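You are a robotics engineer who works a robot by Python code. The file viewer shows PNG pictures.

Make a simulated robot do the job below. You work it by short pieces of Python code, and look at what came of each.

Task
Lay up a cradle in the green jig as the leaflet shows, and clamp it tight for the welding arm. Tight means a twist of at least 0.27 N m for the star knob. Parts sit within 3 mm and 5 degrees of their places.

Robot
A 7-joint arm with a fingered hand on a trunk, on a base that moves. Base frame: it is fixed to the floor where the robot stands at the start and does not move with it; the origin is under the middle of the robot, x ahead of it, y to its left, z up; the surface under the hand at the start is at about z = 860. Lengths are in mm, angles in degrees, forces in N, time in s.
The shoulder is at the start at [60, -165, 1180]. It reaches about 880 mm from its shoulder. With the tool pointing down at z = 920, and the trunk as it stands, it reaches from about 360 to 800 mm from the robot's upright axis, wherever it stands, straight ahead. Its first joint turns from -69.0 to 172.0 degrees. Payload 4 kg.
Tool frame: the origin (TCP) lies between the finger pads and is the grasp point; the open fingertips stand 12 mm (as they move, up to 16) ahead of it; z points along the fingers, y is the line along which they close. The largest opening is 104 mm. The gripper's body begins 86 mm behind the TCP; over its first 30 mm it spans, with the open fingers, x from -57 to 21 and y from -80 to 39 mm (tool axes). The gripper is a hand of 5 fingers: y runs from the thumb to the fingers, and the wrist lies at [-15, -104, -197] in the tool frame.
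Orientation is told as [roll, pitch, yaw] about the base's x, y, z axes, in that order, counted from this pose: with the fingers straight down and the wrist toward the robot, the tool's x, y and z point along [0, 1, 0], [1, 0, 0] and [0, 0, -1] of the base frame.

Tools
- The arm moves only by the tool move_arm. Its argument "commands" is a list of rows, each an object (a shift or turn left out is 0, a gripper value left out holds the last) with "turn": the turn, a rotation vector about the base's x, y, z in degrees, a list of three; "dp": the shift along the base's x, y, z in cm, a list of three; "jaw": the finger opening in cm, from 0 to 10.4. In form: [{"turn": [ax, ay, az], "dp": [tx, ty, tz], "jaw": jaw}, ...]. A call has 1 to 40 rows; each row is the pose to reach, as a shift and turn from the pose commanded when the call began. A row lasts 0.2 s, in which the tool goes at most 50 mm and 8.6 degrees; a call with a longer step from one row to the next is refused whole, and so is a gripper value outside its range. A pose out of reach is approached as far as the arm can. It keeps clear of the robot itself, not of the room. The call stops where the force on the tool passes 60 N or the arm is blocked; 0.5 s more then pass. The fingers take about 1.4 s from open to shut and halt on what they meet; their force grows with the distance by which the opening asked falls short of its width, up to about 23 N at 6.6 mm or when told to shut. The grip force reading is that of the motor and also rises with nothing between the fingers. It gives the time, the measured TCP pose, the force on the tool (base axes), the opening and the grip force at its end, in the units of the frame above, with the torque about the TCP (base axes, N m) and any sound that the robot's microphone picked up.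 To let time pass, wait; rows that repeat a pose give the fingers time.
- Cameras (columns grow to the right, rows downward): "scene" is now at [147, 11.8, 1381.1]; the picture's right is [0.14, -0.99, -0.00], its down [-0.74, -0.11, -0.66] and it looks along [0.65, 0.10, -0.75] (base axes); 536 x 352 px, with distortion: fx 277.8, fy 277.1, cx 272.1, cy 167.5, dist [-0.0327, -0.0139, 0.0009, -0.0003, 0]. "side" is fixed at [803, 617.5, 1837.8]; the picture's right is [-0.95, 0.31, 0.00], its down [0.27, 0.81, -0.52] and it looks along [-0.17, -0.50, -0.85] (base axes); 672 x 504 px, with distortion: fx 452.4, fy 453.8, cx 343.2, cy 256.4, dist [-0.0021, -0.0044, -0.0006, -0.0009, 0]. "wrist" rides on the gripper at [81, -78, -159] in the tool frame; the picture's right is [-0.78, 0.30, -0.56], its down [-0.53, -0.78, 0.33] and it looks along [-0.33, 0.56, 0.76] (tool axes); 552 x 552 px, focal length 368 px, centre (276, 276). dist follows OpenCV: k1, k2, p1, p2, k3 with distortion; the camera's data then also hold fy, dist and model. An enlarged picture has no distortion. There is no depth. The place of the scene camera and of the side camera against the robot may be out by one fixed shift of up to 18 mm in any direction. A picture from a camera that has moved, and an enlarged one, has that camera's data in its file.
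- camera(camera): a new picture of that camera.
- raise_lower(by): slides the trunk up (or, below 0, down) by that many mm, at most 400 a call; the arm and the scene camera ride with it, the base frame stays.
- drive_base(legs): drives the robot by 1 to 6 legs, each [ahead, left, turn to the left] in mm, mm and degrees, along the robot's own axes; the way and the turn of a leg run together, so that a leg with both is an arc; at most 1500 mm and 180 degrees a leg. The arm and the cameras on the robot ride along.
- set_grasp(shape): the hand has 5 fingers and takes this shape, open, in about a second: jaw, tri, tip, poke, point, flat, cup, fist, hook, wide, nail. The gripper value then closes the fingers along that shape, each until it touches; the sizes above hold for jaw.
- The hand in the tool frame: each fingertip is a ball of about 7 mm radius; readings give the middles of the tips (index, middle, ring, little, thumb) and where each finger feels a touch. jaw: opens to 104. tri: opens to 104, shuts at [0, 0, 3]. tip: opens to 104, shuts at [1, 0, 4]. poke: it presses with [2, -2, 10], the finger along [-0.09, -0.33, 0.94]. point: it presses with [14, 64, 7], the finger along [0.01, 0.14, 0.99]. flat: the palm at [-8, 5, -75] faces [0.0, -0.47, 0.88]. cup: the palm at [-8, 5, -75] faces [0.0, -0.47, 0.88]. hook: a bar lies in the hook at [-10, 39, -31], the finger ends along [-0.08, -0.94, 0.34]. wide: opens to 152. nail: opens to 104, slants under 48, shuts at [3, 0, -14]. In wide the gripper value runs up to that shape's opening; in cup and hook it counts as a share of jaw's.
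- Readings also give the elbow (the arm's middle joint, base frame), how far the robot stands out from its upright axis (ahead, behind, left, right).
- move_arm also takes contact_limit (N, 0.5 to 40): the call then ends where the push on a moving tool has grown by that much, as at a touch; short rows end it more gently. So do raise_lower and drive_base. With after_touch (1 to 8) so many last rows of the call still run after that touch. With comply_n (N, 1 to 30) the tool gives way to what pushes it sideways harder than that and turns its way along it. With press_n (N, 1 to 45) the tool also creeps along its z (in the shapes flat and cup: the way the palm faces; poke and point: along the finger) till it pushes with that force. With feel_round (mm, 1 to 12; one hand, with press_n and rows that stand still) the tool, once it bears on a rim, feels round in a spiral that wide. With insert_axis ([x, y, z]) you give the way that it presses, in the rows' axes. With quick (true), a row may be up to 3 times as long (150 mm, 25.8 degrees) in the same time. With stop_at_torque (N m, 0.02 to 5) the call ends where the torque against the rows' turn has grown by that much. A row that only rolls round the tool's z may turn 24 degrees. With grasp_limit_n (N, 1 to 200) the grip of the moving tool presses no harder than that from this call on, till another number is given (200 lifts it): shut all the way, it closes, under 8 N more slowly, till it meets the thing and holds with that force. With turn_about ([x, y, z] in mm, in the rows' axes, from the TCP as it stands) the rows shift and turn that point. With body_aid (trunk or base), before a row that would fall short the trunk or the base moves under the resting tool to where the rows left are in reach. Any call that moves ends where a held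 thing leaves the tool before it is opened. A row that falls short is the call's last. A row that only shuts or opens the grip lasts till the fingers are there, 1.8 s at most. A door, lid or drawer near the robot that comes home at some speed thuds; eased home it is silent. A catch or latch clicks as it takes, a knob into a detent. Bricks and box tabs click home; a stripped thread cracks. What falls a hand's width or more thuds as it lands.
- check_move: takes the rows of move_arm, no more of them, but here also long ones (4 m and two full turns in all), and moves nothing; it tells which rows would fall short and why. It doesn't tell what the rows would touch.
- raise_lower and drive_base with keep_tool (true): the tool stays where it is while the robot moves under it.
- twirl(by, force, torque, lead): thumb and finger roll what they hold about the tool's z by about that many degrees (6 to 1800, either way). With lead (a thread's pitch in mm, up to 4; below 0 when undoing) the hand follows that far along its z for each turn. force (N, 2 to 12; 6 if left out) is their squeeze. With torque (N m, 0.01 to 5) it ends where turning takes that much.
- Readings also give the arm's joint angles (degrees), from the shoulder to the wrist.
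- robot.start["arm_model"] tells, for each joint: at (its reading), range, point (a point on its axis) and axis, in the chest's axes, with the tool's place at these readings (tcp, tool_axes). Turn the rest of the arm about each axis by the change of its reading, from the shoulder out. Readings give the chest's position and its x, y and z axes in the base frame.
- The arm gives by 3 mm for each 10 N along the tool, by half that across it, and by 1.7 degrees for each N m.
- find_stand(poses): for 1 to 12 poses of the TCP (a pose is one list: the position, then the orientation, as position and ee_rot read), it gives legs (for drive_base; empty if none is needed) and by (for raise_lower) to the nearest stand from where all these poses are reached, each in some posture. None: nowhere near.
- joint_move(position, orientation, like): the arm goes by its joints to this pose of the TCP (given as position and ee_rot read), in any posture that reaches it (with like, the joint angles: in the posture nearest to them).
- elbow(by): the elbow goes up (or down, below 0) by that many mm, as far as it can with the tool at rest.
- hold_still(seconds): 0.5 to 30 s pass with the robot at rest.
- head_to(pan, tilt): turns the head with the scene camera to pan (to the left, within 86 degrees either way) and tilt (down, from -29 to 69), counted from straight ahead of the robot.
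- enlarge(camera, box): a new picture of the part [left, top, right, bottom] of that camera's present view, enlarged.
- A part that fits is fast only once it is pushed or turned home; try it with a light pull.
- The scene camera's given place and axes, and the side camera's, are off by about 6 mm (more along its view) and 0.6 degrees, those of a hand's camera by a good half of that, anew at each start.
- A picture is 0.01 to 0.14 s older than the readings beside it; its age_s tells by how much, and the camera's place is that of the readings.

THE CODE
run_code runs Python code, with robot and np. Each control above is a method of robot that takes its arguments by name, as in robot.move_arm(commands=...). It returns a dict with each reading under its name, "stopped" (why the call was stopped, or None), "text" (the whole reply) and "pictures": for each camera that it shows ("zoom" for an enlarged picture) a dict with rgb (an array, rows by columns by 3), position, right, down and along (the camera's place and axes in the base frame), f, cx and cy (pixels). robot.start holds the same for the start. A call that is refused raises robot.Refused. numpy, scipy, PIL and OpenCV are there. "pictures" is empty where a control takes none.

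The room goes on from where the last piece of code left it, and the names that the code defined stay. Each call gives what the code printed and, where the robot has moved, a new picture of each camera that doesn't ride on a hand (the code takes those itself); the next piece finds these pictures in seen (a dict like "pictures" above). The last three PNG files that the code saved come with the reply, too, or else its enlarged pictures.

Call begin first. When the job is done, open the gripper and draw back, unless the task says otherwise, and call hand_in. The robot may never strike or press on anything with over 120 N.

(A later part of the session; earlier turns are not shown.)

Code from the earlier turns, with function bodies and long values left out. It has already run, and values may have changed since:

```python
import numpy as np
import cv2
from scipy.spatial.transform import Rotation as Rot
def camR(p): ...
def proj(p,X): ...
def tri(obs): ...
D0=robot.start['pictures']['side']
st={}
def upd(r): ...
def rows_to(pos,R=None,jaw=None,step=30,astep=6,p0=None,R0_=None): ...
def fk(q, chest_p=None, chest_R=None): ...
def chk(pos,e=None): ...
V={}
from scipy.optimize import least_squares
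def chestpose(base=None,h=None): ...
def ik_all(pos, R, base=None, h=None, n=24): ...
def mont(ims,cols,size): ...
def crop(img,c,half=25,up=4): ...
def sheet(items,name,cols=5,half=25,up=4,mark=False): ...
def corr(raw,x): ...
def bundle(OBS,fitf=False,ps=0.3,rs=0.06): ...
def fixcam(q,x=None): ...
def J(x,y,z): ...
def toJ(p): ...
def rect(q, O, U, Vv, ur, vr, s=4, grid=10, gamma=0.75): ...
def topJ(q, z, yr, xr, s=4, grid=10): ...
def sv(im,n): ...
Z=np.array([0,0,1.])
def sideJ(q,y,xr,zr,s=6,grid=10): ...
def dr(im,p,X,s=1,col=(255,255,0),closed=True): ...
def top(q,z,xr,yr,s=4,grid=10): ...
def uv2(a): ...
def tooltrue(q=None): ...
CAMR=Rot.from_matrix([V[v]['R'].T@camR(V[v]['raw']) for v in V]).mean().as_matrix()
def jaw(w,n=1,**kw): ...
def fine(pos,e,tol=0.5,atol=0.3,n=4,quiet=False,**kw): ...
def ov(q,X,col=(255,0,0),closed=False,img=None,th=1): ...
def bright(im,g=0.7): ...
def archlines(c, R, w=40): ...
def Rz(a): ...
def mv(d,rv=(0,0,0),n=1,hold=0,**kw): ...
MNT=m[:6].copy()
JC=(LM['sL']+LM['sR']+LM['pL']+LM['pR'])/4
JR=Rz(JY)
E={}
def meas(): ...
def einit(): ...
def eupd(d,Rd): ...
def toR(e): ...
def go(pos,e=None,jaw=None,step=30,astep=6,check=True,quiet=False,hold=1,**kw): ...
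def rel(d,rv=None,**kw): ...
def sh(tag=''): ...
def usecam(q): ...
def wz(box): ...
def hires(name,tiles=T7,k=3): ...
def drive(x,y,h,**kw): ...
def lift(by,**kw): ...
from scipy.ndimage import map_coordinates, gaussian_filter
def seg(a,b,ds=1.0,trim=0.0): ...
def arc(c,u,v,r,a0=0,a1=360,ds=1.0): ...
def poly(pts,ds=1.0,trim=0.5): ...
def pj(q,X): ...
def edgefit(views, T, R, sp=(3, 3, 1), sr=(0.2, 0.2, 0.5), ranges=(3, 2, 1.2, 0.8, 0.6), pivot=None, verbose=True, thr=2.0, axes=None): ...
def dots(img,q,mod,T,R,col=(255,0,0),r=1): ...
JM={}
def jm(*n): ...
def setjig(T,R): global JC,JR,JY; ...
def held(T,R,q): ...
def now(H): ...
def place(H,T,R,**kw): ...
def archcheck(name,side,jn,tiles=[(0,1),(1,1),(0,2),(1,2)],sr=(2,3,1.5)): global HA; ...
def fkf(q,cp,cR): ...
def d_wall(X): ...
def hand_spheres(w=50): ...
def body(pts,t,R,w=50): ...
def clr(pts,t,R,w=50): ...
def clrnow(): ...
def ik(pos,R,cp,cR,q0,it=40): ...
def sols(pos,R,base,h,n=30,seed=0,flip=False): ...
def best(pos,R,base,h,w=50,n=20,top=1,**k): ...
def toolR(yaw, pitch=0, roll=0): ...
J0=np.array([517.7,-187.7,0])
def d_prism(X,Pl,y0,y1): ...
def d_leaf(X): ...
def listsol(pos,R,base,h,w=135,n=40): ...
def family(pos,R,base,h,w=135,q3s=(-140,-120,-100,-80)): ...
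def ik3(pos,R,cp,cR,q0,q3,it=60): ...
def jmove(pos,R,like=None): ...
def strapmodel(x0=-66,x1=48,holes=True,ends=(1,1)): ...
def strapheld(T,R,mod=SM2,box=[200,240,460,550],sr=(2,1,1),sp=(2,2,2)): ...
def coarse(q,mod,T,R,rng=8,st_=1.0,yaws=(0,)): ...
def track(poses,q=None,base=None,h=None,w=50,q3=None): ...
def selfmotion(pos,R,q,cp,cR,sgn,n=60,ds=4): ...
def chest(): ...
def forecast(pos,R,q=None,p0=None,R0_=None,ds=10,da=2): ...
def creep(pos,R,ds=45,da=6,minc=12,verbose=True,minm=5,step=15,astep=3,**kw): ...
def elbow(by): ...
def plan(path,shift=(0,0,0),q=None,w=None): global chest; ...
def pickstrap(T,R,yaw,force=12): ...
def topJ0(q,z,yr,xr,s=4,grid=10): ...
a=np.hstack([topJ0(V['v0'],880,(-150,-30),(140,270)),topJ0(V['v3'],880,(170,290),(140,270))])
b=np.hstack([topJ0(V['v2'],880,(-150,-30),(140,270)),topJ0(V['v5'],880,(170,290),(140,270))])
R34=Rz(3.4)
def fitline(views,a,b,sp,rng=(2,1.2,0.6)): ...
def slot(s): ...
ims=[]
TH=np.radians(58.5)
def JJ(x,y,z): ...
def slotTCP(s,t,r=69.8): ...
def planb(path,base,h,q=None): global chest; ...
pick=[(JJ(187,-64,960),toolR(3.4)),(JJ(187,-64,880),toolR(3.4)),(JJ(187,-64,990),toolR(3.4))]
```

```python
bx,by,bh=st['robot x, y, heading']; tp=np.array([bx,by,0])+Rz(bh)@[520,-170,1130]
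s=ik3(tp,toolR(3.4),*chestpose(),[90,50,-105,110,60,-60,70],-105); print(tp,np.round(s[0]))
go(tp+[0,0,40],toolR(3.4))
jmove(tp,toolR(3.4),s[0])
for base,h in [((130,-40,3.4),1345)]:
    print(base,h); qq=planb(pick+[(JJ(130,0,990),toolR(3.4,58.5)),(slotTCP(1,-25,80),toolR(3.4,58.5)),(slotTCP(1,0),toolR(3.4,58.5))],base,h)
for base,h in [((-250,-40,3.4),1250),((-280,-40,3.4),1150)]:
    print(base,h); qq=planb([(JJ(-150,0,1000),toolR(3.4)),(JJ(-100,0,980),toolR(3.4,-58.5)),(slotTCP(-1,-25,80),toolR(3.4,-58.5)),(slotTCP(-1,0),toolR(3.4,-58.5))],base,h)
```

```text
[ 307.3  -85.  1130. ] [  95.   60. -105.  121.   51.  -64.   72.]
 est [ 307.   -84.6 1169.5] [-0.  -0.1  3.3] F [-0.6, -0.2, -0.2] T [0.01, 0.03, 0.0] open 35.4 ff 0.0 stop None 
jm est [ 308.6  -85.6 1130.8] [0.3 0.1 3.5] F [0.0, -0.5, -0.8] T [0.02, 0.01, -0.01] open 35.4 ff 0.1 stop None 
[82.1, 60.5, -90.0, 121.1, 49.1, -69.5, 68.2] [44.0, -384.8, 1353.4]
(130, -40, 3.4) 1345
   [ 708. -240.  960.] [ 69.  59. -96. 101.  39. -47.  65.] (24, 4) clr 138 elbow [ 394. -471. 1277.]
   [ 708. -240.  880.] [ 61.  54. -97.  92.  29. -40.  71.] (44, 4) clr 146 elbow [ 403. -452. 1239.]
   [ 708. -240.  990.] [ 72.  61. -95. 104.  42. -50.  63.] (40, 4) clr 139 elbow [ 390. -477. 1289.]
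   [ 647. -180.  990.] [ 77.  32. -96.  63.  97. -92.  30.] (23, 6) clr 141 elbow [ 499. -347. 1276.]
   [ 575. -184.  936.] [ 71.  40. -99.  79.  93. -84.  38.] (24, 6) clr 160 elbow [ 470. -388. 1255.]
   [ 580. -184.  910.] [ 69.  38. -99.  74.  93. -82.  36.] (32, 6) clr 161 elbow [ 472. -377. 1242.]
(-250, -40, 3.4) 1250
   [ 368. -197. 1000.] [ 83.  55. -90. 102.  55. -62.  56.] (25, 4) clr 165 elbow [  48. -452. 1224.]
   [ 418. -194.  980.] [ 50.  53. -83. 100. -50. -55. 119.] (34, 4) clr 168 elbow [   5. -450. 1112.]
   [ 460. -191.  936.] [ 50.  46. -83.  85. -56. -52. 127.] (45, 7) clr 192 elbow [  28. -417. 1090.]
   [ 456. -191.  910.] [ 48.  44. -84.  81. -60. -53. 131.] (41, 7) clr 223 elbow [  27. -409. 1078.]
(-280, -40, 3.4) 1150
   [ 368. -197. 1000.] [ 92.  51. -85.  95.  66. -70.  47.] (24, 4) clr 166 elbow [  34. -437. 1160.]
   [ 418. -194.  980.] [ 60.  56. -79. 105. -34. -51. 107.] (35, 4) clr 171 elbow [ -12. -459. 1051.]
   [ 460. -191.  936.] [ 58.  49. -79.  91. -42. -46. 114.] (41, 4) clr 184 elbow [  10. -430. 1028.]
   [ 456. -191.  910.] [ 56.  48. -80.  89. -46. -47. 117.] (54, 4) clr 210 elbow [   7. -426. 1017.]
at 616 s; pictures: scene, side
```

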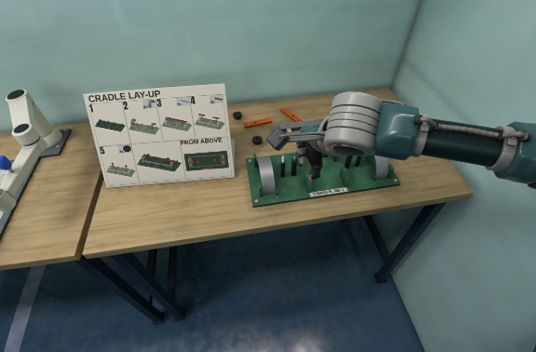

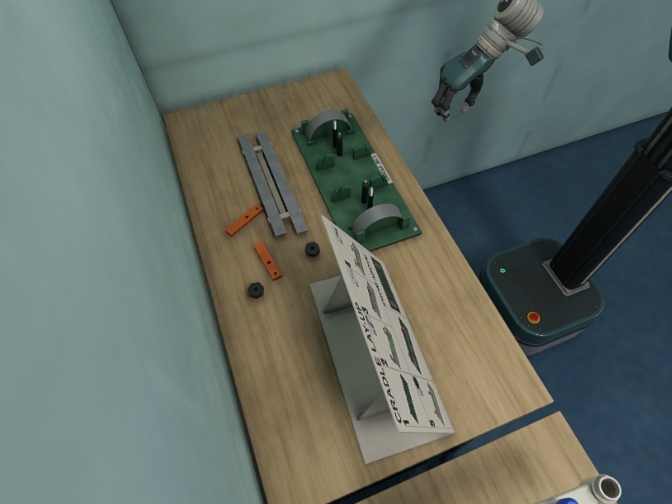

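```python
drive(130,-40,3.4)
robot.head_to(pan=-22,tilt=52)
jaw(40,2)
ok=creep(JJ(150,30,1030),toolR(3.4),contact_limit=5,verbose=False); assert ok
q1=hires('b0',tiles=[(0,0),(1,0),(0,1),(1,1),(0,2),(1,2)])
ok=creep(JJ(170,-200,1010),toolR(3.4),contact_limit=5,verbose=False); assert ok
q2=hires('b1',tiles=[(0,0),(1,0),(0,1),(1,1),(0,2),(1,2)])
# bar frame: origin at the middle of the top face, y along the length
def barmodel(y0,y1,ends=()):
    L=[seg([15,y0,0],[15,y1,0],2),seg([-15,y0,0],[-15,y1,0],2)]
    for e in ends: L.append(seg([-14,e*193.2,0],[14,e*193.2,0],0.5))
    return np.vstack(L)
BL=barmodel(60,190,(1,)); BR=barmodel(-190,-60,(-1,))
res={}
for nm,c in (('near',(187.3,-64.1)),('far',(241.3,-76.1))):
    T0,_=coarse(q1,BL,JJ(*c,878),R34,rng=5)
    Tq,Rq=edgefit([(q1,BL),(q2,BR)],T0,R34,sp=(2,2,1),sr=(.1,.05,.5),ranges=(1.5,1,0.6),thr=1); res[nm]=(Tq,Rq); print(nm,Tq,Rot.from_matrix(Rq).as_euler('xyz',degrees=True))
ims=[]
for q,mod in ((q1,BL),(q2,BR)):
    im=bright(q['rgb'])
    for nm in res: dots(im,q,mod,*res[nm],r=1.5)
    ims.append(cv2.resize(im,(828,828),interpolation=cv2.INTER_AREA))
sv(np.hstack(ims),'a.png')
```

```text
drive est [ 665.  -185.2 1130.3] [0.3 0.1 3.1] F [0.5, 0.0, 0.5] T [0.0, 0.0, 0.0] open 35.4 ff 0.2 stop None 
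base [130.9, -42.0, 2.9]
[ 665.3 -148.9 1030. ] [ 72.  52. -95. 115.  34. -65.  78.] [426.7, -451.1, 1305.6] ((181, 'cam'), (162, 'elbow')) [0.0, -1.1, -1.6] 
[ 699.  -377.4 1009.6] [ 72.  74. -97.  97.  54. -35.  43.] [333.0, -518.6, 1342.3] ((376, 'cam'), (97, 'elbow')) [-1.0, 0.7, -0.8] 
fit dx [0.23, 0.3, -0.17, -0.04, 0.01, -0.06] n 358 / 372 med|e| 0.063 sd [0.09, 0.05, 0.26, 0.08, 0.05, 0.03]
near [ 709.7 -240.3  877.8] [-0.   0.   3.3]
fit dx [0.09, 0.34, 0.3, -0.08, 0.03, -0.12] n 372 / 372 med|e| 0.049 sd [0.14, 0.04, 0.25, 0.08, 0.05, 0.04]
far [ 764.2 -249.   878.3] [-0.1  0.   3.3]
at 638 s; pictures: scene, side, a.png
```

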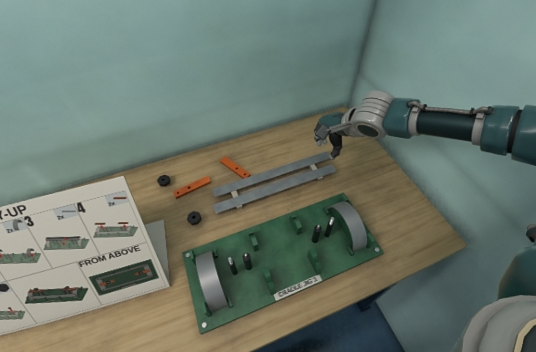

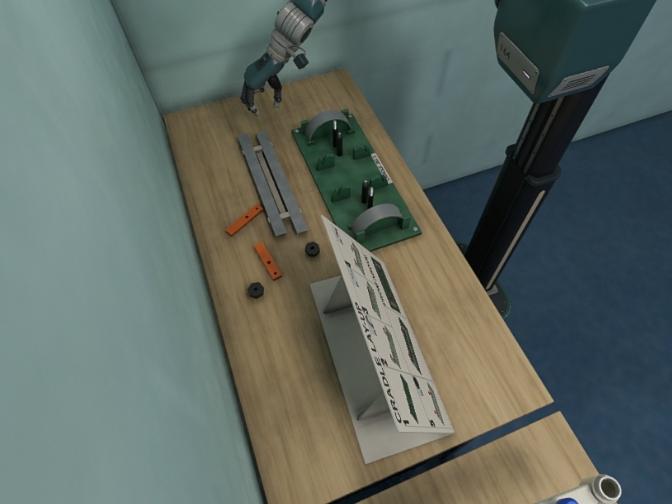

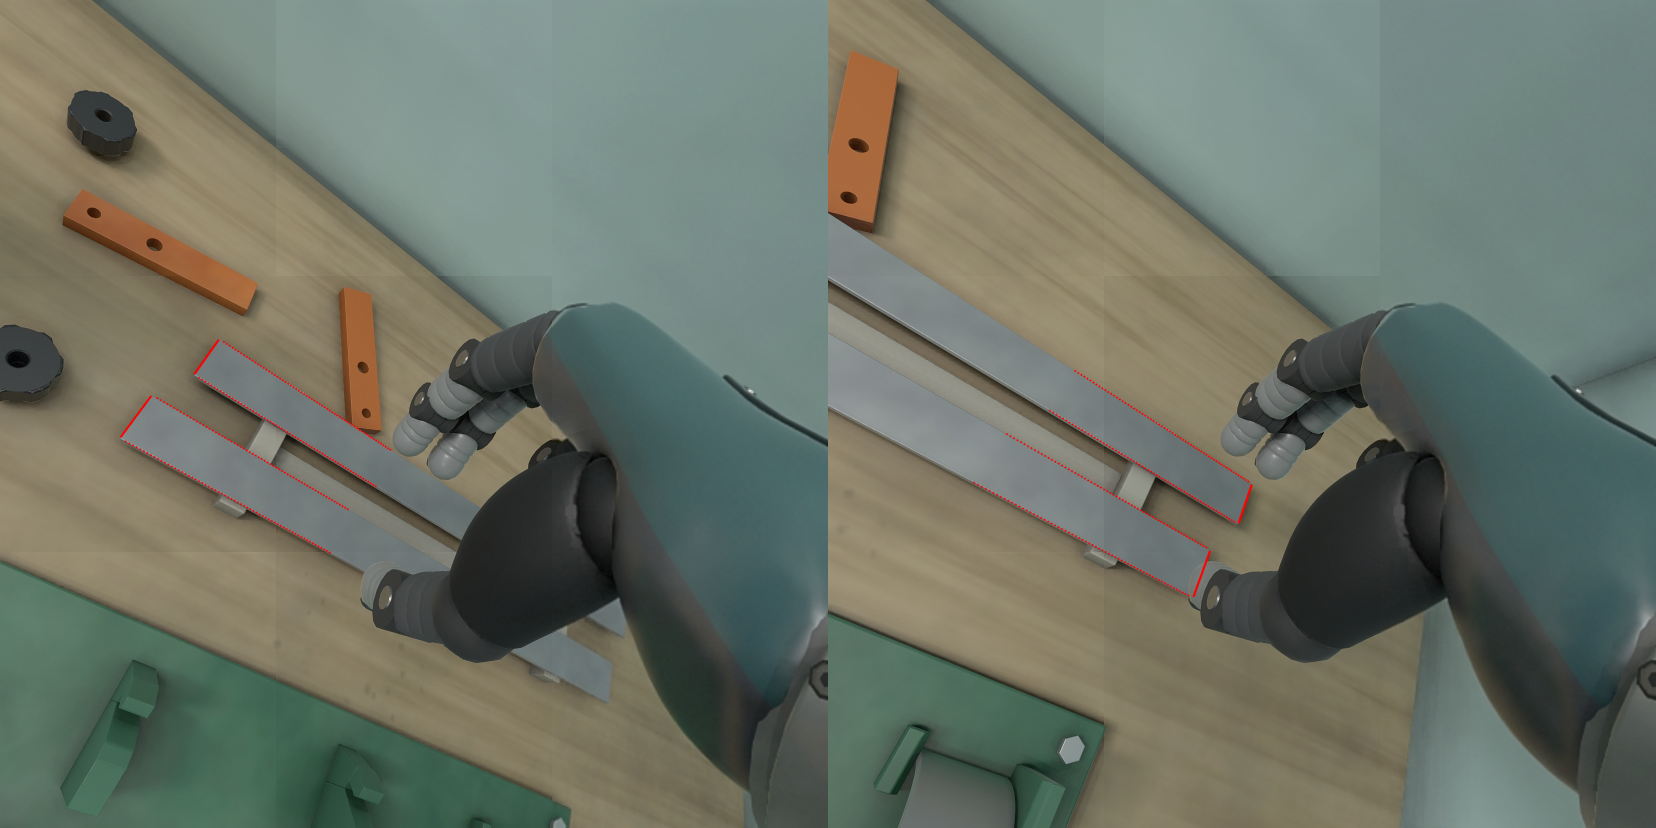

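```python
MNT=MNT.copy(); MNT[:3]+=CAMR.T@np.array([0,0,-1.1]); print(MNT)
for k in res: res[k]=(res[k][0]+[0,0,1.1],res[k][1])
BG=np.vstack([seg([15,25,0],[15,110,0],2),seg([-15,10,0],[-15,110,0],2)])
def overbar(T,R,dx=0):
    yaw=np.degrees(np.arctan2(R[1,0],R[0,0])); Rg=toolR(yaw,-0.7)
    g=T+R@[dx,0,0]
    ok=creep([g[0],g[1],930],Rg,contact_limit=5,verbose=False); assert ok
    go([g[0],g[1],900],Rg,step=10,contact_limit=4); go([g[0],g[1],896],Rg)
    q=hires('bg',tiles=[(0,1),(1,1)])
    T2,R2=edgefit([(q,BG)],T,R,sp=(1.5,.01,0.3),sr=(.02,.02,.1),ranges=(2,1,0.6),thr=1); print(T2)
    return T2,R2,Rg,q
Tn,Rn,Rg,q=overbar(*res['near'],dx=-1)
im=bright(q['rgb']); dots(im,q,BG,Tn,Rn); sv(im[500:1400,100:1150],'a.png')
```

```text
[-0.5  1.3 -3.   0.  -0.2  0.1]
[ 708.9 -240.1  930.3] [ 61.  55. -95.  95.  29. -43.  71.] [397.9, -462.1, 1278.2] ((232, 'cam'), (152, 'elbow')) [0.8, -0.3, -0.4] 
 est [ 709.1 -240.7  900. ] [ 0.1 -0.8  3.4] F [0.5, -0.1, -0.6] T [0.02, 0.02, 0.02] open 38.5 ff 0.2 stop None 
 est [ 708.8 -240.2  895.9] [ 0.1 -0.7  3.4] F [-0.1, 0.5, 0.5] T [-0.01, -0.04, 0.01] open 38.5 ff 0.1 stop None 
fit dx [-0.84, -0.0, 0.03, -0.0, -0.0, 0.05] n 59 / 92 med|e| 0.027 sd [0.14, 0.01, 0.3, 0.02, 0.02, 0.07]
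[ 708.8 -240.3  879. ]
at 648 s; pictures: scene, side, a.png
```

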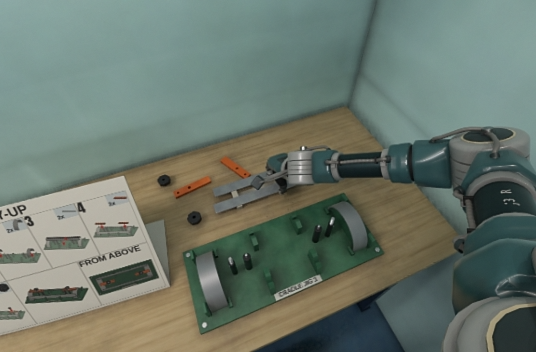

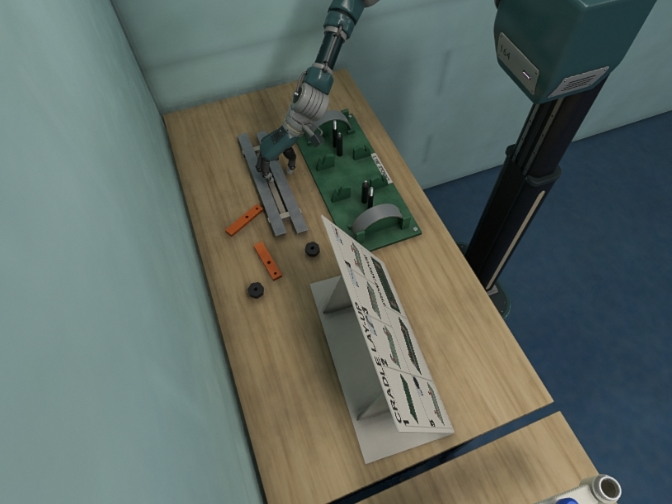

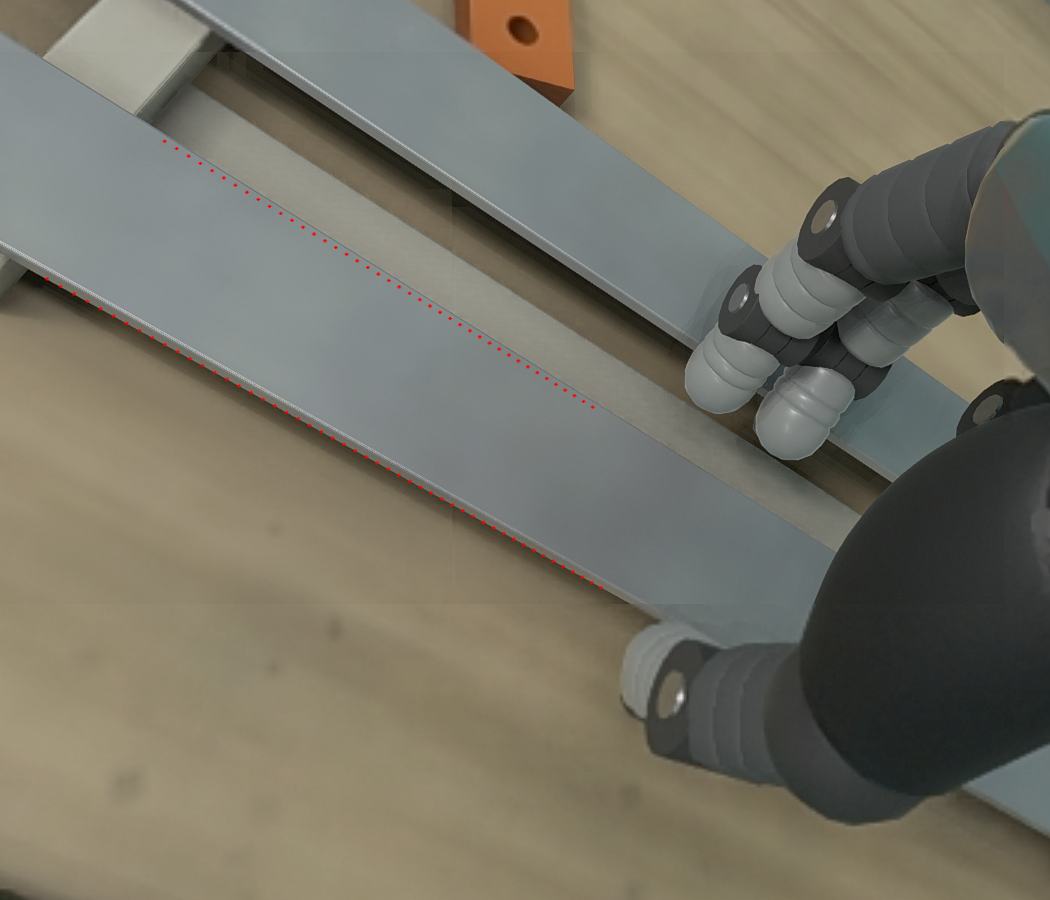

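```python
BG=np.vstack([seg([15,25,0],[15,110,0],2),seg([-15,10,-3],[-15,110,-3],2)])
Tn,Rn=edgefit([(q,BG)],*res['near'],sp=(1.5,.01,0.3),sr=(.02,.02,.1),ranges=(1,0.6),thr=1); print(Tn)
def grabbar(T,R,Rg,dx=0):
    g=T+R@[dx,0,0]
    go([g[0],g[1],886],Rg,step=4,contact_limit=3); assert not st['stopped']
    go([g[0],g[1],T[2]+1.7],Rg,step=2,contact_limit=3); assert not st['stopped']
    H=(E['R'].T@(T-E['p']),E['R'].T@R); H[0][1]=0
    jaw(18,3,grasp_limit_n=12); sh()
    rel([0,0,8],step=2,hold=3); upd(robot.hold_still(seconds=2)); sh()
    return H
HB=grabbar(Tn,Rn,Rg,-0.3)
def barheld(H,name='bh',sr=(1,2,1)):
    q=hires(name,tiles=[(0,1),(1,1)])
    T,R=edgefit([(q,BG)],*now(H),sp=(.7,.01,0.7),sr=sr,ranges=(1.5,1,0.6),thr=1); H=held(T,R,q)
    print('in tool',H[0],Rot.from_matrix(H[1]).as_euler('xyz',degrees=True))
    im=bright(q['rgb']); dots(im,q,BG,T,R); return H,im,q
HB2,im,q=barheld(HB); sv(im[500:1400,100:1150],'a.png')
p=robot.camera(camera='scene')['pictures']['scene']; c=proj(p,E['p'])[0]
sv(robot.enlarge(camera='scene',box=[int(c[0]-85),int(c[1]-55),int(c[0]+85),int(c[1]+55)])['pictures']['zoom']['rgb'],'b.png')
```

```text
fit dx [0.3, 0.0, 0.13, -0.0, -0.0, 0.06] n 92 / 92 med|e| 0.021 sd [0.13, 0.01, 0.24, 0.02, 0.02, 0.06]
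[ 710.  -240.2  879.1]
 est [ 709.7 -240.1  886.2] [-0.1 -0.7  3.3] F [-0.5, 0.1, -0.7] T [0.06, -0.05, 0.02] open 38.5 ff 0.1 stop None 
 est [ 709.5 -240.1  880.9] [-0.1 -0.8  3.4] F [-0.8, 0.4, 2.0] T [0.02, -0.12, 0.05] open 38.7 ff 0.1 stop None {'touch': [None, [-9.2, 39.0, 2.2], None, None, None]}
 est [ 709.5 -240.1  880.9] [-0.1 -0.8  3.4] F [-0.1, -0.3, -0.2] T [-0.01, 0.02, 0.01] open 25.6 ff 12.1 stop None {'mean force': [0.04, -0.07, 0.51], 'touch': [[7.2, 14.5, 3.7], [-9.8, 15.1, 2.9], None, None, [0.1, -15.0, 3.4]]}
 est [ 709.2 -240.1  888.7] [-0.1 -0.7  3.4] F [-0.2, 0.2, -3.3] T [-0.01, 0.01, -0.04] open 25.6 ff 11.6 stop None {'mean force': [-0.07, -0.04, -3.2], 'touch': [[7.9, 14.6, 3.9], [-9.2, 14.9, 2.6], None, None, [0.2, -15.3, 2.9]]}
 est [ 709.2 -240.1  888.7] [-0.1 -0.7  3.4] F [-0.4, -0.7, -2.8] T [0.0, 0.02, -0.02] open 24.8 ff 11.7 stop None {'mean force': [0.15, 0.05, -3.12], 'touch': [[8.5, 14.0, 3.0], [-8.1, 14.8, 4.1], None, None, [-0.5, -15.1, 2.8]]}
fit dx [0.47, -0.0, 0.37, 1.16, -1.26, 0.45] n 92 / 92 med|e| 0.032 sd [0.3, 0.01, 0.61, 0.6, 0.88, 0.29]
in tool [-0.1  0.5  1.5] [-178.8    0.5   89.5]
at 656 s; pictures: scene, side, a.png, b.png
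```

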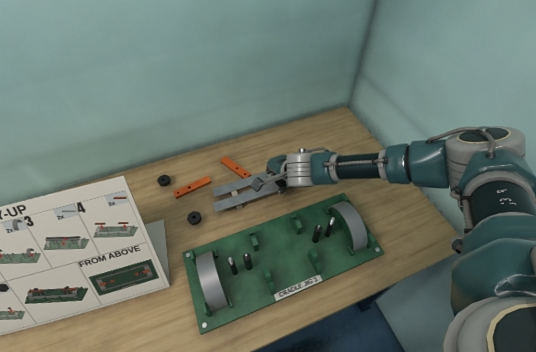

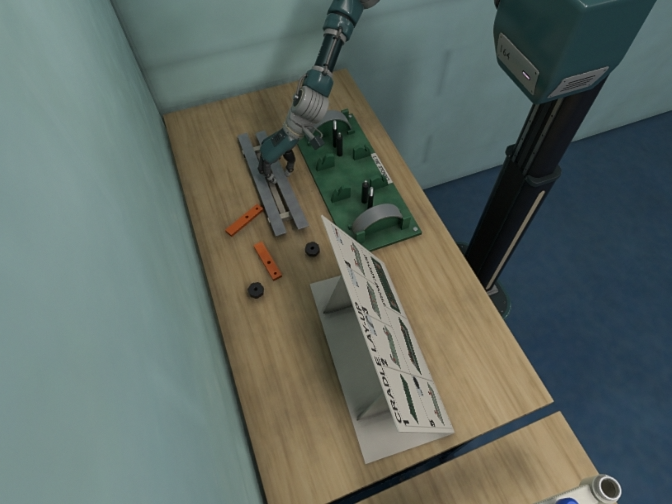

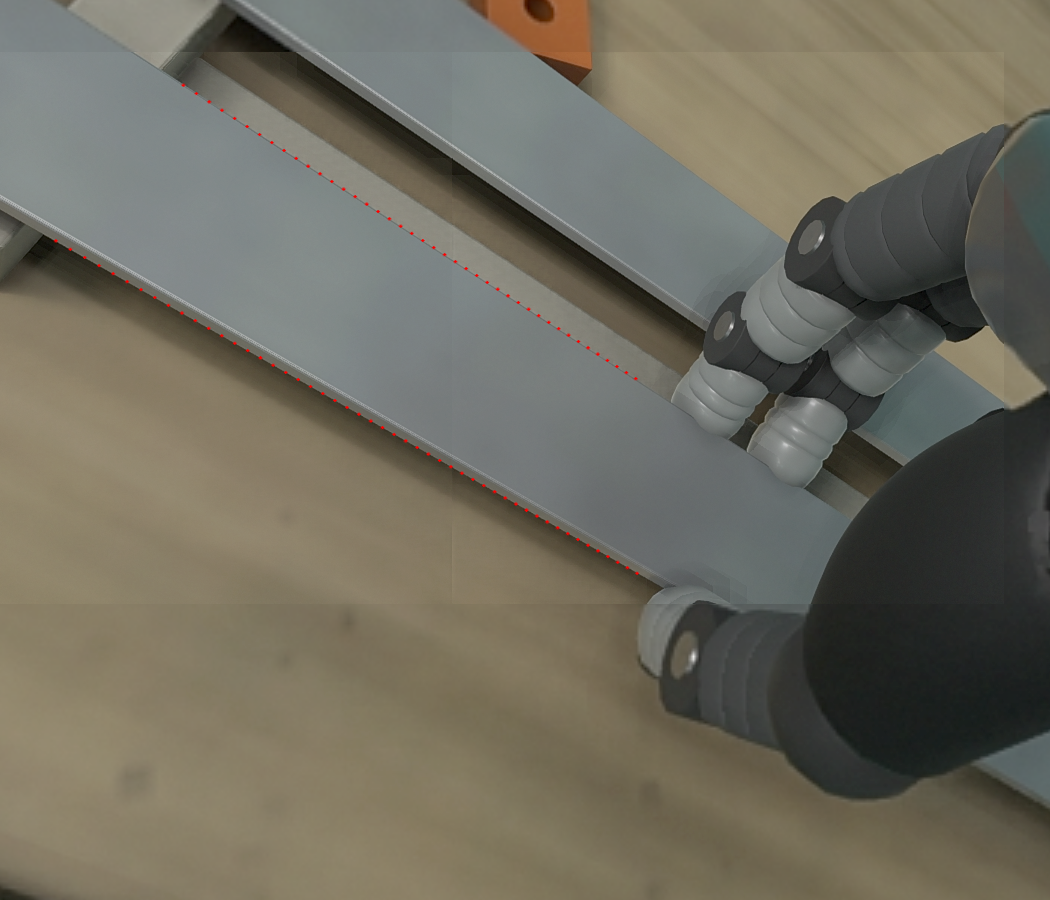

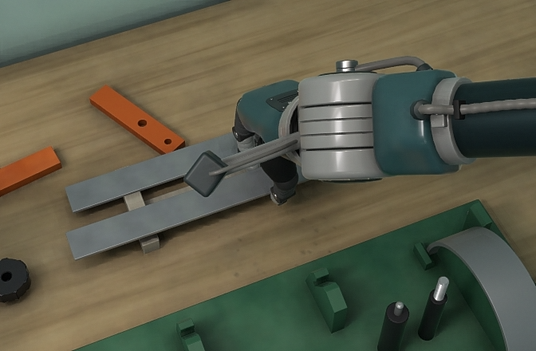

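```python
Tf,Rf=res['far']
sv(rect(V['bg'],Tf+Rf@[-15,0,0],-Rf[:,1],Z,(-80,-50),(-7,4),30,grid=1),'a.png')
for i in range(2):
    upd(robot.hold_still(seconds=3)); sh(); barheld(HB)
```

```text
est [ 709.2 -240.1  888.7] [-0.1 -0.7  3.4] F [-0.9, 0.2, -3.0] T [0.03, -0.02, 0.02] open 24.8 ff 11.8 stop None {'mean force': [-0.12, 0.09, -3.0], 'touch': [[9.9, 14.5, 4.1], [-8.6, 14.9, 4.2], None, None, [1.9, -14.9, 3.2]]}
fit dx [0.57, -0.0, 0.34, 0.58, -0.65, -0.72] n 92 / 92 med|e| 0.017 sd [0.3, 0.01, 0.61, 0.6, 0.83, 0.3]
in tool [-0.1  0.6  1.5] [-179.4   -0.1   90.7]
 est [ 709.2 -240.1  888.7] [-0.1 -0.7  3.4] F [-0.2, -0.4, -3.3] T [-0.02, -0.02, 0.0] open 24.5 ff 12.3 stop None {'mean force': [0.11, -0.07, -2.88], 'touch': [[10.4, 14.6, 3.8], [-9.2, 15.0, 4.2], None, None, [-0.1, -15.5, 2.3]]}
fit dx [0.56, -0.0, 0.32, 0.51, -0.5, -0.23] n 92 / 92 med|e| 0.024 sd [0.3, 0.01, 0.61, 0.6, 0.84, 0.29]
in tool [-0.1  0.6  1.5] [-179.4   -0.3   90.2]
at 662 s; pictures: scene, side, a.png
```

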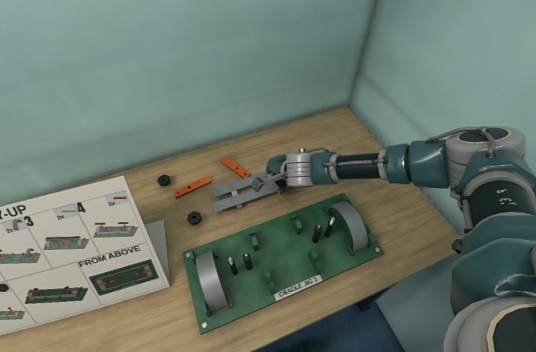

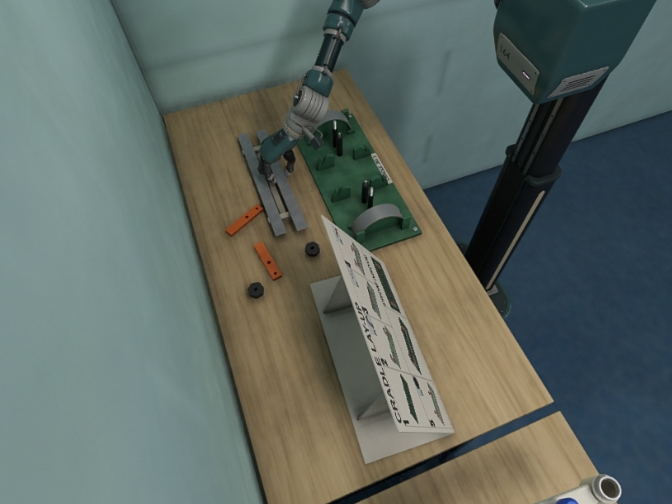

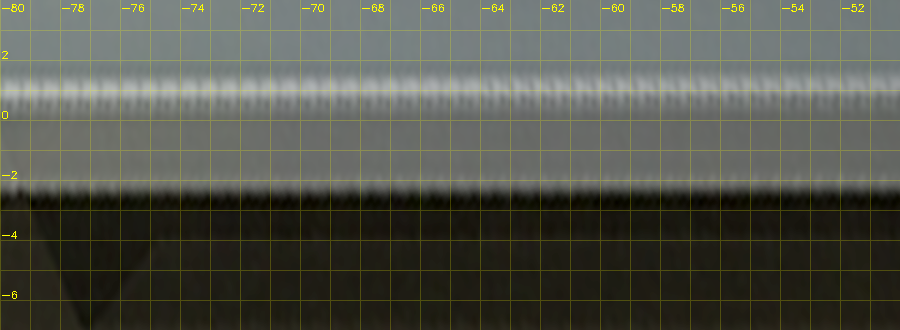

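```python
BT=3.4
BG=np.vstack([seg([15,25,0],[15,110,0],2),seg([-15,10,-BT],[-15,110,-BT],2)])
HB=(np.array([-0.1,0.3,1.5]),Rot.from_euler('xyz',[-179.8,0.3,90.1],degrees=True).as_matrix())
def barpose(s,t,rmid,y=0):
    n,d=slot(s); T=JC+JR@(np.array([0,y,871.7])+n*(rmid+BT/2)+d*t)
    return T,JR@Rot.from_euler('y',s*np.degrees(TH),degrees=True).as_matrix()
def tcpfor(H,T,R): Rt=R@H[1].T; return T-Rt@H[0],Rt
setjig(JJ(1.2,0,0.5),Rz(3.35))
ok=creep([709,-240,975],E['R'].copy(),step=8,contact_limit=5,verbose=False); assert ok
ok=creep(JJ(135,0,985),toolR(3.35,30),step=8,astep=2,contact_limit=5,verbose=False); assert ok
ok=creep(*tcpfor(HB,*barpose(1,-26,92)),step=8,astep=2,contact_limit=5,verbose=False); assert ok
upd(robot.hold_still(seconds=2)); sh()
q=hires('f0',tiles=[(0,0),(1,0),(0,1),(1,1),(0,2),(1,2)])
im=bright(q['rgb']); dots(im,q,BG,*now(HB)); dots(im,q,jm('lab','sL','PL','sR','PR','bNL'),JC,JR,(255,255,0)); sv(cv2.resize(im,(1104,1104),interpolation=cv2.INTER_AREA),'a.png')
```

```text
[ 709.2 -239.9  975.3] [ 67.  58. -95. 101.  34. -47.  68.] [398.0, -474.5, 1299.6] ((234, 'cam'), (141, 'elbow')) [-0.6, -0.3, -2.2] 
[ 652.4 -179.9  984.9] [ 74.  46. -96.  92.  72. -69.  50.] [455.1, -419.2, 1305.2] ((168, 'cam'), (190, 'elbow')) [0.5, -1.1, -3.4] 
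[ 586.1 -183.7  944.2] [ 68.  37. -97.  74.  91. -83.  36.] [473.4, -377.6, 1272.8] ((160, 'cam'), (216, 'wrist')) [0.7, 0.7, -2.6] 
 est [ 586.1 -183.7  944.2] [ 0.1 58.8  3.7] F [-0.1, 0.0, -2.9] T [0.0, 0.03, -0.03] open 23.2 ff 11.4 stop None {'mean force': [-0.16, -0.02, -3.19], 'touch': [[10.2, 16.1, 4.0], [-9.3, 15.0, 4.3], None, None, [0.1, -14.2, 2.3]]}
at 680 s; pictures: scene, side, a.png
```

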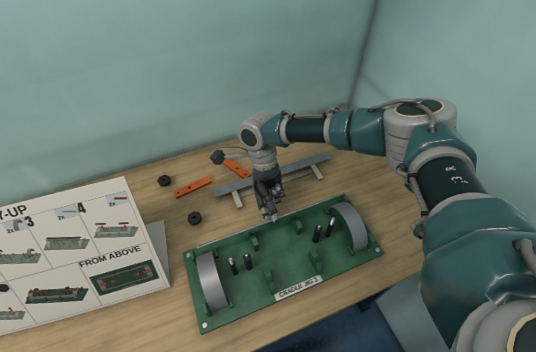

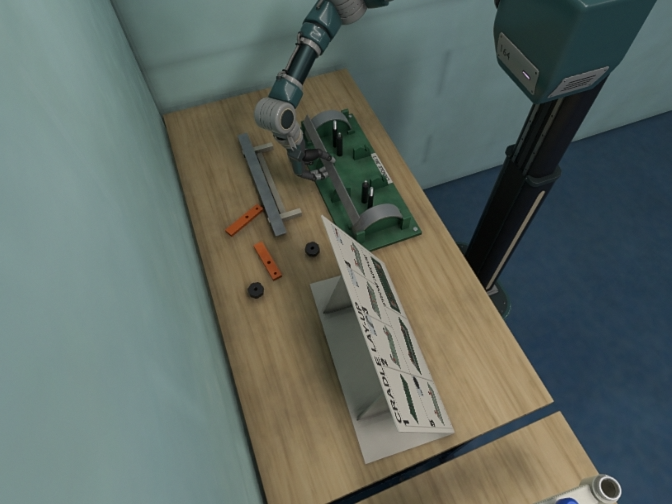

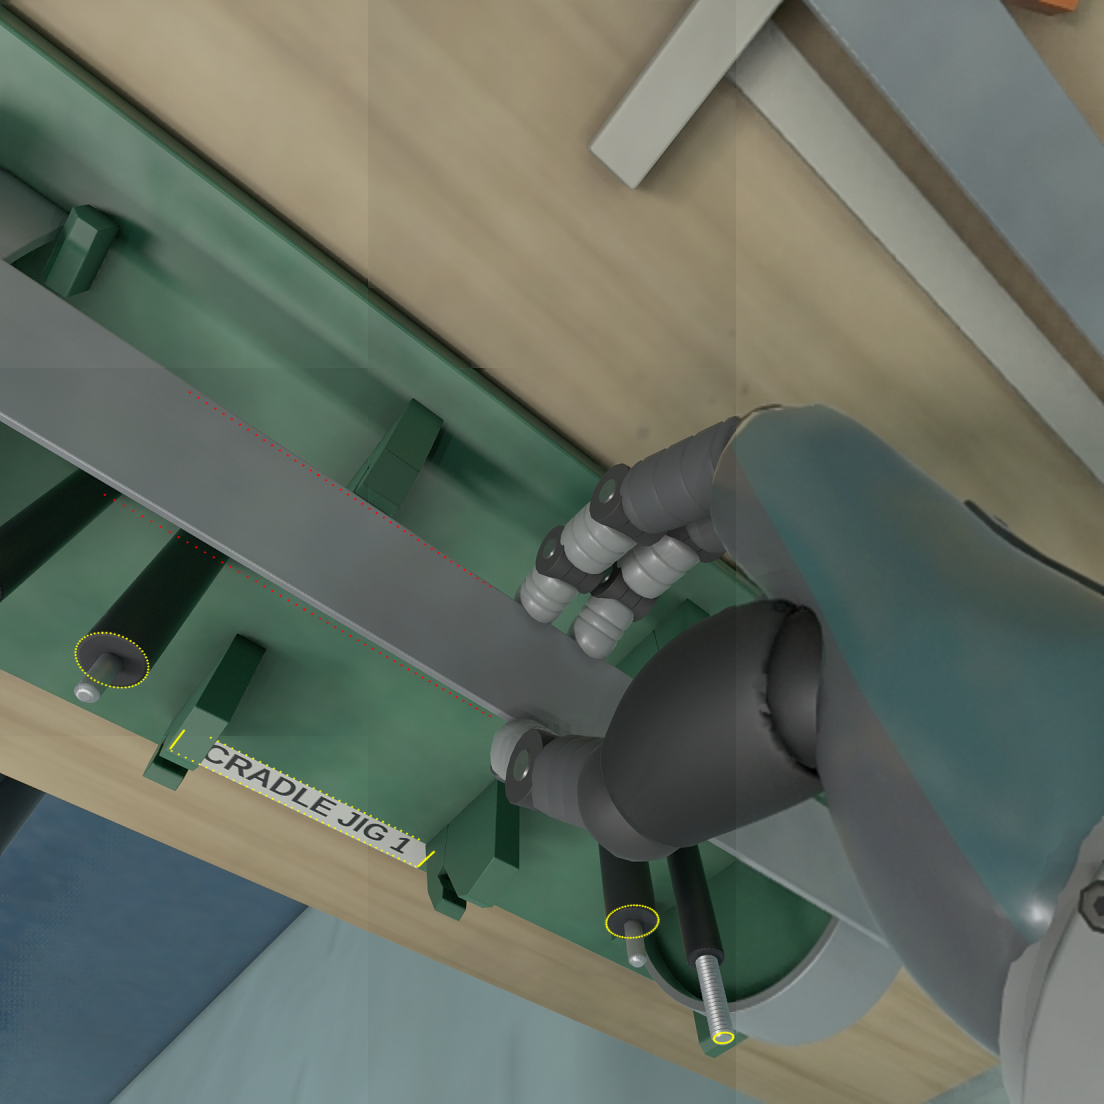

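```python
q=V['f0']
JM['labF']=np.vstack([seg([-99.2,-58,871.6],[-99.2,35,871.6],2,1),seg([-99.2,-60.1,871.6],[-88,-60.1,871.6],0.7,1),seg([-83.2,-50,871.6],[-83.2,35,871.6],2)])
modj=jm('labF','PL','sR','PR')
Tj,Rj=edgefit([(q,modj)],JC,JR,pivot=[0,0,920],thr=1,sp=(2,2,1),sr=(.1,.1,.3),ranges=(2,1.2,0.8,0.6)); print(Tj-JC)
def linefit(q,H,groups,sp=(.5,.01,.7),sr=(5,5,5)):
    T0,R0_=now(H)
    def pose(x): return T0+R0_@x[:3],R0_@Rot.from_rotvec(x[3:],degrees=True).as_matrix()
    def f(x):
        T,R=pose(x); r=[]
        for (bx_,bz_),pts in groups:
            uv,_=pj(q,T+np.array([[bx_,50,bz_],[bx_,0,bz_]])@R.T); d=uv[1]-uv[0]; d/=np.linalg.norm(d)
            for p_ in pts: e=np.array(p_)-uv[0]; r.append((e[0]*d[1]-e[1]*d[0])/1.5)
        return np.r_[r,x/np.r_[sp,sr]]
    s=least_squares(f,np.zeros(6)); print(np.round(s.x,2),np.round(s.fun,1)); return pose(s.x)
T,R=linefit(q,HB,[((15,0),np.array([(0,259),(350,487),(515,597)])*1.5),((-15,-BT),np.array([(0,421),(230,556),(500,712),(700,842),(885,943)])*1.5)])
BG2=np.vstack([seg([15,25,0],[15,130,0],2),seg([-15,15,-BT],[-15,125,-BT],2),seg([-15,15,0],[-15,125,0],4),seg([-15,-185,-BT],[-15,-105,-BT],2)])
T,R=edgefit([(q,BG2)],T,R,sp=(.5,.01,0.7),sr=(3,3,3),ranges=(1,0.6),thr=1); H=held(T,R,q); print('in tool',H[0],Rot.from_matrix(H[1]).as_euler('xyz',degrees=True))
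im=bright(q['rgb']); dots(im,q,BG2,T,R,r=1.5); dots(im,q,modj,Tj,Rj,(255,255,0)); sv(im[350:1656,0:1450],'a.png')
p=robot.camera(camera='scene')['pictures']['scene']; c=proj(p,E['p'])[0]
zs=robot.enlarge(camera='scene',box=[int(c[0]-95),int(c[1]-60),int(c[0]+95),int(c[1]+60)])['pictures']['zoom']
c=proj(D0,E['p'])[0]
zd=robot.enlarge(camera='side',box=[int(c[0]-70),int(c[1]-65),int(c[0]+70),int(c[1]+65)])['pictures']['zoom']
sv(bright(zs['rgb']),'b.png'); sv(bright(zd['rgb']),'c.png')
```

```text
fit dx [0.23, -0.14, 0.54, -0.07, 0.05, -0.16] n 243 / 249 med|e| 0.06 sd [0.12, 0.07, 0.11, 0.05, 0.02, 0.05]
[-0.4 -1.3  0.5]
[ 0.8 -0.   0.7 -2.2 -1.5 -1.6] [-0.4  1.1 -0.3 -0.8  0.5  4.2 -5.5  2.1  1.6 -0.   1.  -0.4 -0.3 -0.3]
fit dx [-0.3, -0.0, -0.12, 2.61, 5.37, 1.14] n 163 / 174 med|e| 0.06 sd [0.24, 0.01, 0.57, 0.56, 0.65, 0.26]
in tool [-0.1  0.8  0.9] [-179.4   -3.6   90.5]
at 680 s; pictures: a.png, b.png, c.png
```

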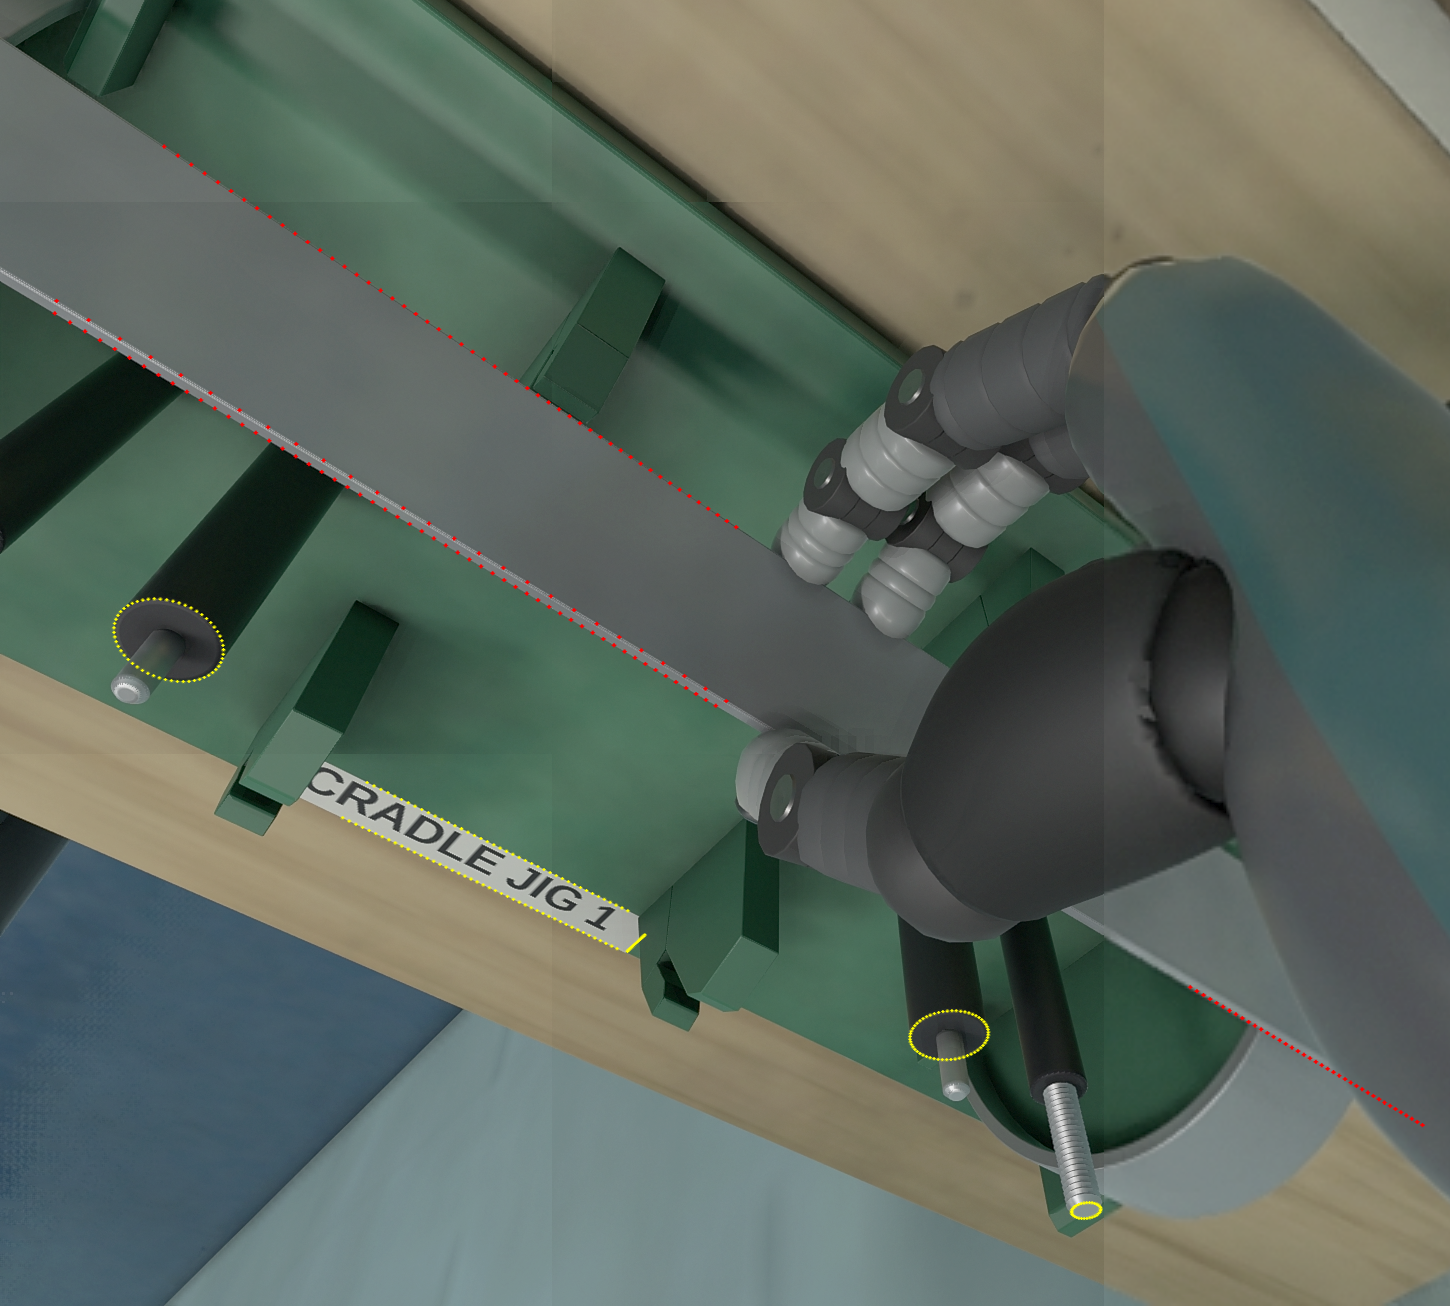

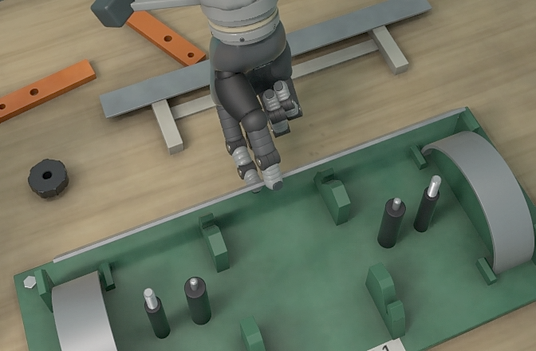

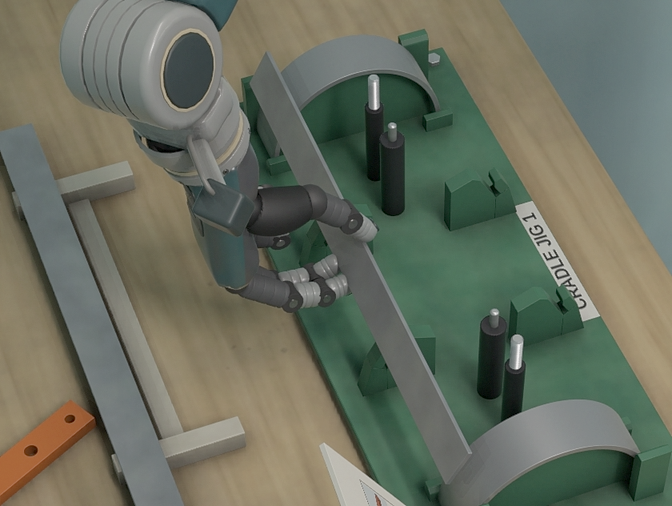

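```python
setjig(Tj,Rj)
def zooms(cam,pts,hw):
    p=robot.camera(camera=cam)['pictures'][cam]; H,W=p['rgb'].shape[:2]; out=[]
    for X in pts:
        c=proj(p,X)[0]; hh=hw*H/W; x0=np.clip(c[0]-hw,0,W-2*hw); y0=np.clip(c[1]-hh,0,H-2*hh)
        z=dict(robot.enlarge(camera=cam,box=[int(x0),int(y0),int(x0+2*hw),int(y0+2*hh)])['pictures']['zoom']); z['rgb']=np.ascontiguousarray(z['rgb']).copy(); z['cx']-=0.5; z['cy']-=0.5; out.append(z)
    return out
def movecams(zs,Ta,Ra,Tb,Rb):
    # apparent pose (Ta,Ra) should be (Tb,Rb)
    D=Rb@Ra.T
    for z in zs:
        Rc=D@camR(z); z['position']=Tb+D@(np.asarray(z['position'])-Ta); z['right'],z['down'],z['along']=Rc[:,0],Rc[:,1],Rc[:,2]
def coarse_img(zs,mod,T,R,rng=14):
    # shift across the view only
    z0=zs[0]; al=T+R@mod[:,:3].mean(0)-z0['position']; al/=np.linalg.norm(al); u=np.cross(al,Z); u/=np.linalg.norm(u); v=np.cross(al,u); best=(-1,); pre=[]
    for z in zs:
        g=gaussian_filter(np.sqrt(z['rgb'].astype(np.float32)/255)*255,(1.5,1.5,0)); gy,gx=np.gradient(g,axis=(0,1)); X=T+mod[:,:3]@R.T
        uv,_=pj(z,X); u2,_=pj(z,X+0.1*mod[:,3:6]@R.T); t=u2-uv; t/=np.linalg.norm(t,axis=1)[:,None]; pre.append((z,gx,gy,X,t))
    for a in np.arange(-rng,rng+.1,1):
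        for b in np.arange(-rng,rng+.1,1):
            s=0
            for z,gx,gy,X,t in pre:
                uv,_=pj(z,X+a*u+b*v); i=np.round(uv[:,1]).astype(int); j=np.round(uv[:,0]).astype(int); ok=(i>=0)&(j>=0)&(i<gx.shape[0])&(j<gx.shape[1])
                s+=np.sqrt(np.linalg.norm(-gx[i[ok],j[ok]]*t[ok,1:2]+gy[i[ok],j[ok]]*t[ok,0:1],axis=1)).sum()
            if s>best[0]: best=(s,T+a*u+b*v)
    return best[1],R
def register(zs,mod):
    T,R=coarse_img(zs,mod,JC,JR)
    T,R=edgefit([(z,mod) for z in zs],T,R,pivot=[0,0,910],sp=(8,8,8),sr=(1,1,1),ranges=(3,2,1.2,0.8,0.6),thr=1.5); movecams(zs,T,R,JC,JR)
def showz(zs,layers,name,cols=2,g=0.7):
    ims=[]
    for z in zs:
        im=bright(z['rgb'],g)
        for mod,T,R,col in layers: dots(im,z,mod,T,R,col,0.7)
        ims.append(im)
    sv(mont(ims,cols,(ims[0].shape[1],ims[0].shape[0])),name)
JALL=jm('bNL','bNR','bFL','sL','sR','PL','PR','lab')
ZS_=zooms('scene',[J(50,160,910),J(50,-160,910),J(-60,170,890),J(-60,-170,890)],46); register(ZS_,JALL)
JSD=jm('bNL','bNR','bFR','sL','sR','PL','PR')
ZD_=zooms('side',[J(20,130,920),J(20,-150,920)],58); register(ZD_,JSD)
def boxedges(L=193.2):
    c=[(15,0),(-15,0),(-15,-BT),(15,-BT)]
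    return np.vstack([seg([x,-L,z],[x,L,z],4) for x,z in c]+[seg([-15,e*L,0],[15,e*L,0],1.5) for e in (1,-1)])
showz(ZS_,[(JALL,JC,JR,(255,255,0)),(boxedges(),T,R,(255,0,0))],'a.png'); showz(ZD_,[(JSD,JC,JR,(255,255,0)),(boxedges(),T,R,(255,0,0))],'b.png')
```

```text
fit dx [-3.17, -0.85, 10.62, -0.4, 0.39, -0.05] n 404 / 1740 med|e| 0.087 sd [0.04, 0.04, 0.1, 0.03, 0.04, 0.01]
fit dx [0.17, -0.37, -0.06, -0.08, 0.13, -0.02] n 269 / 644 med|e| 0.083 sd [0.13, 0.26, 0.31, 0.02, 0.03, 0.02]
at 680 s; pictures: a.png, b.png
```

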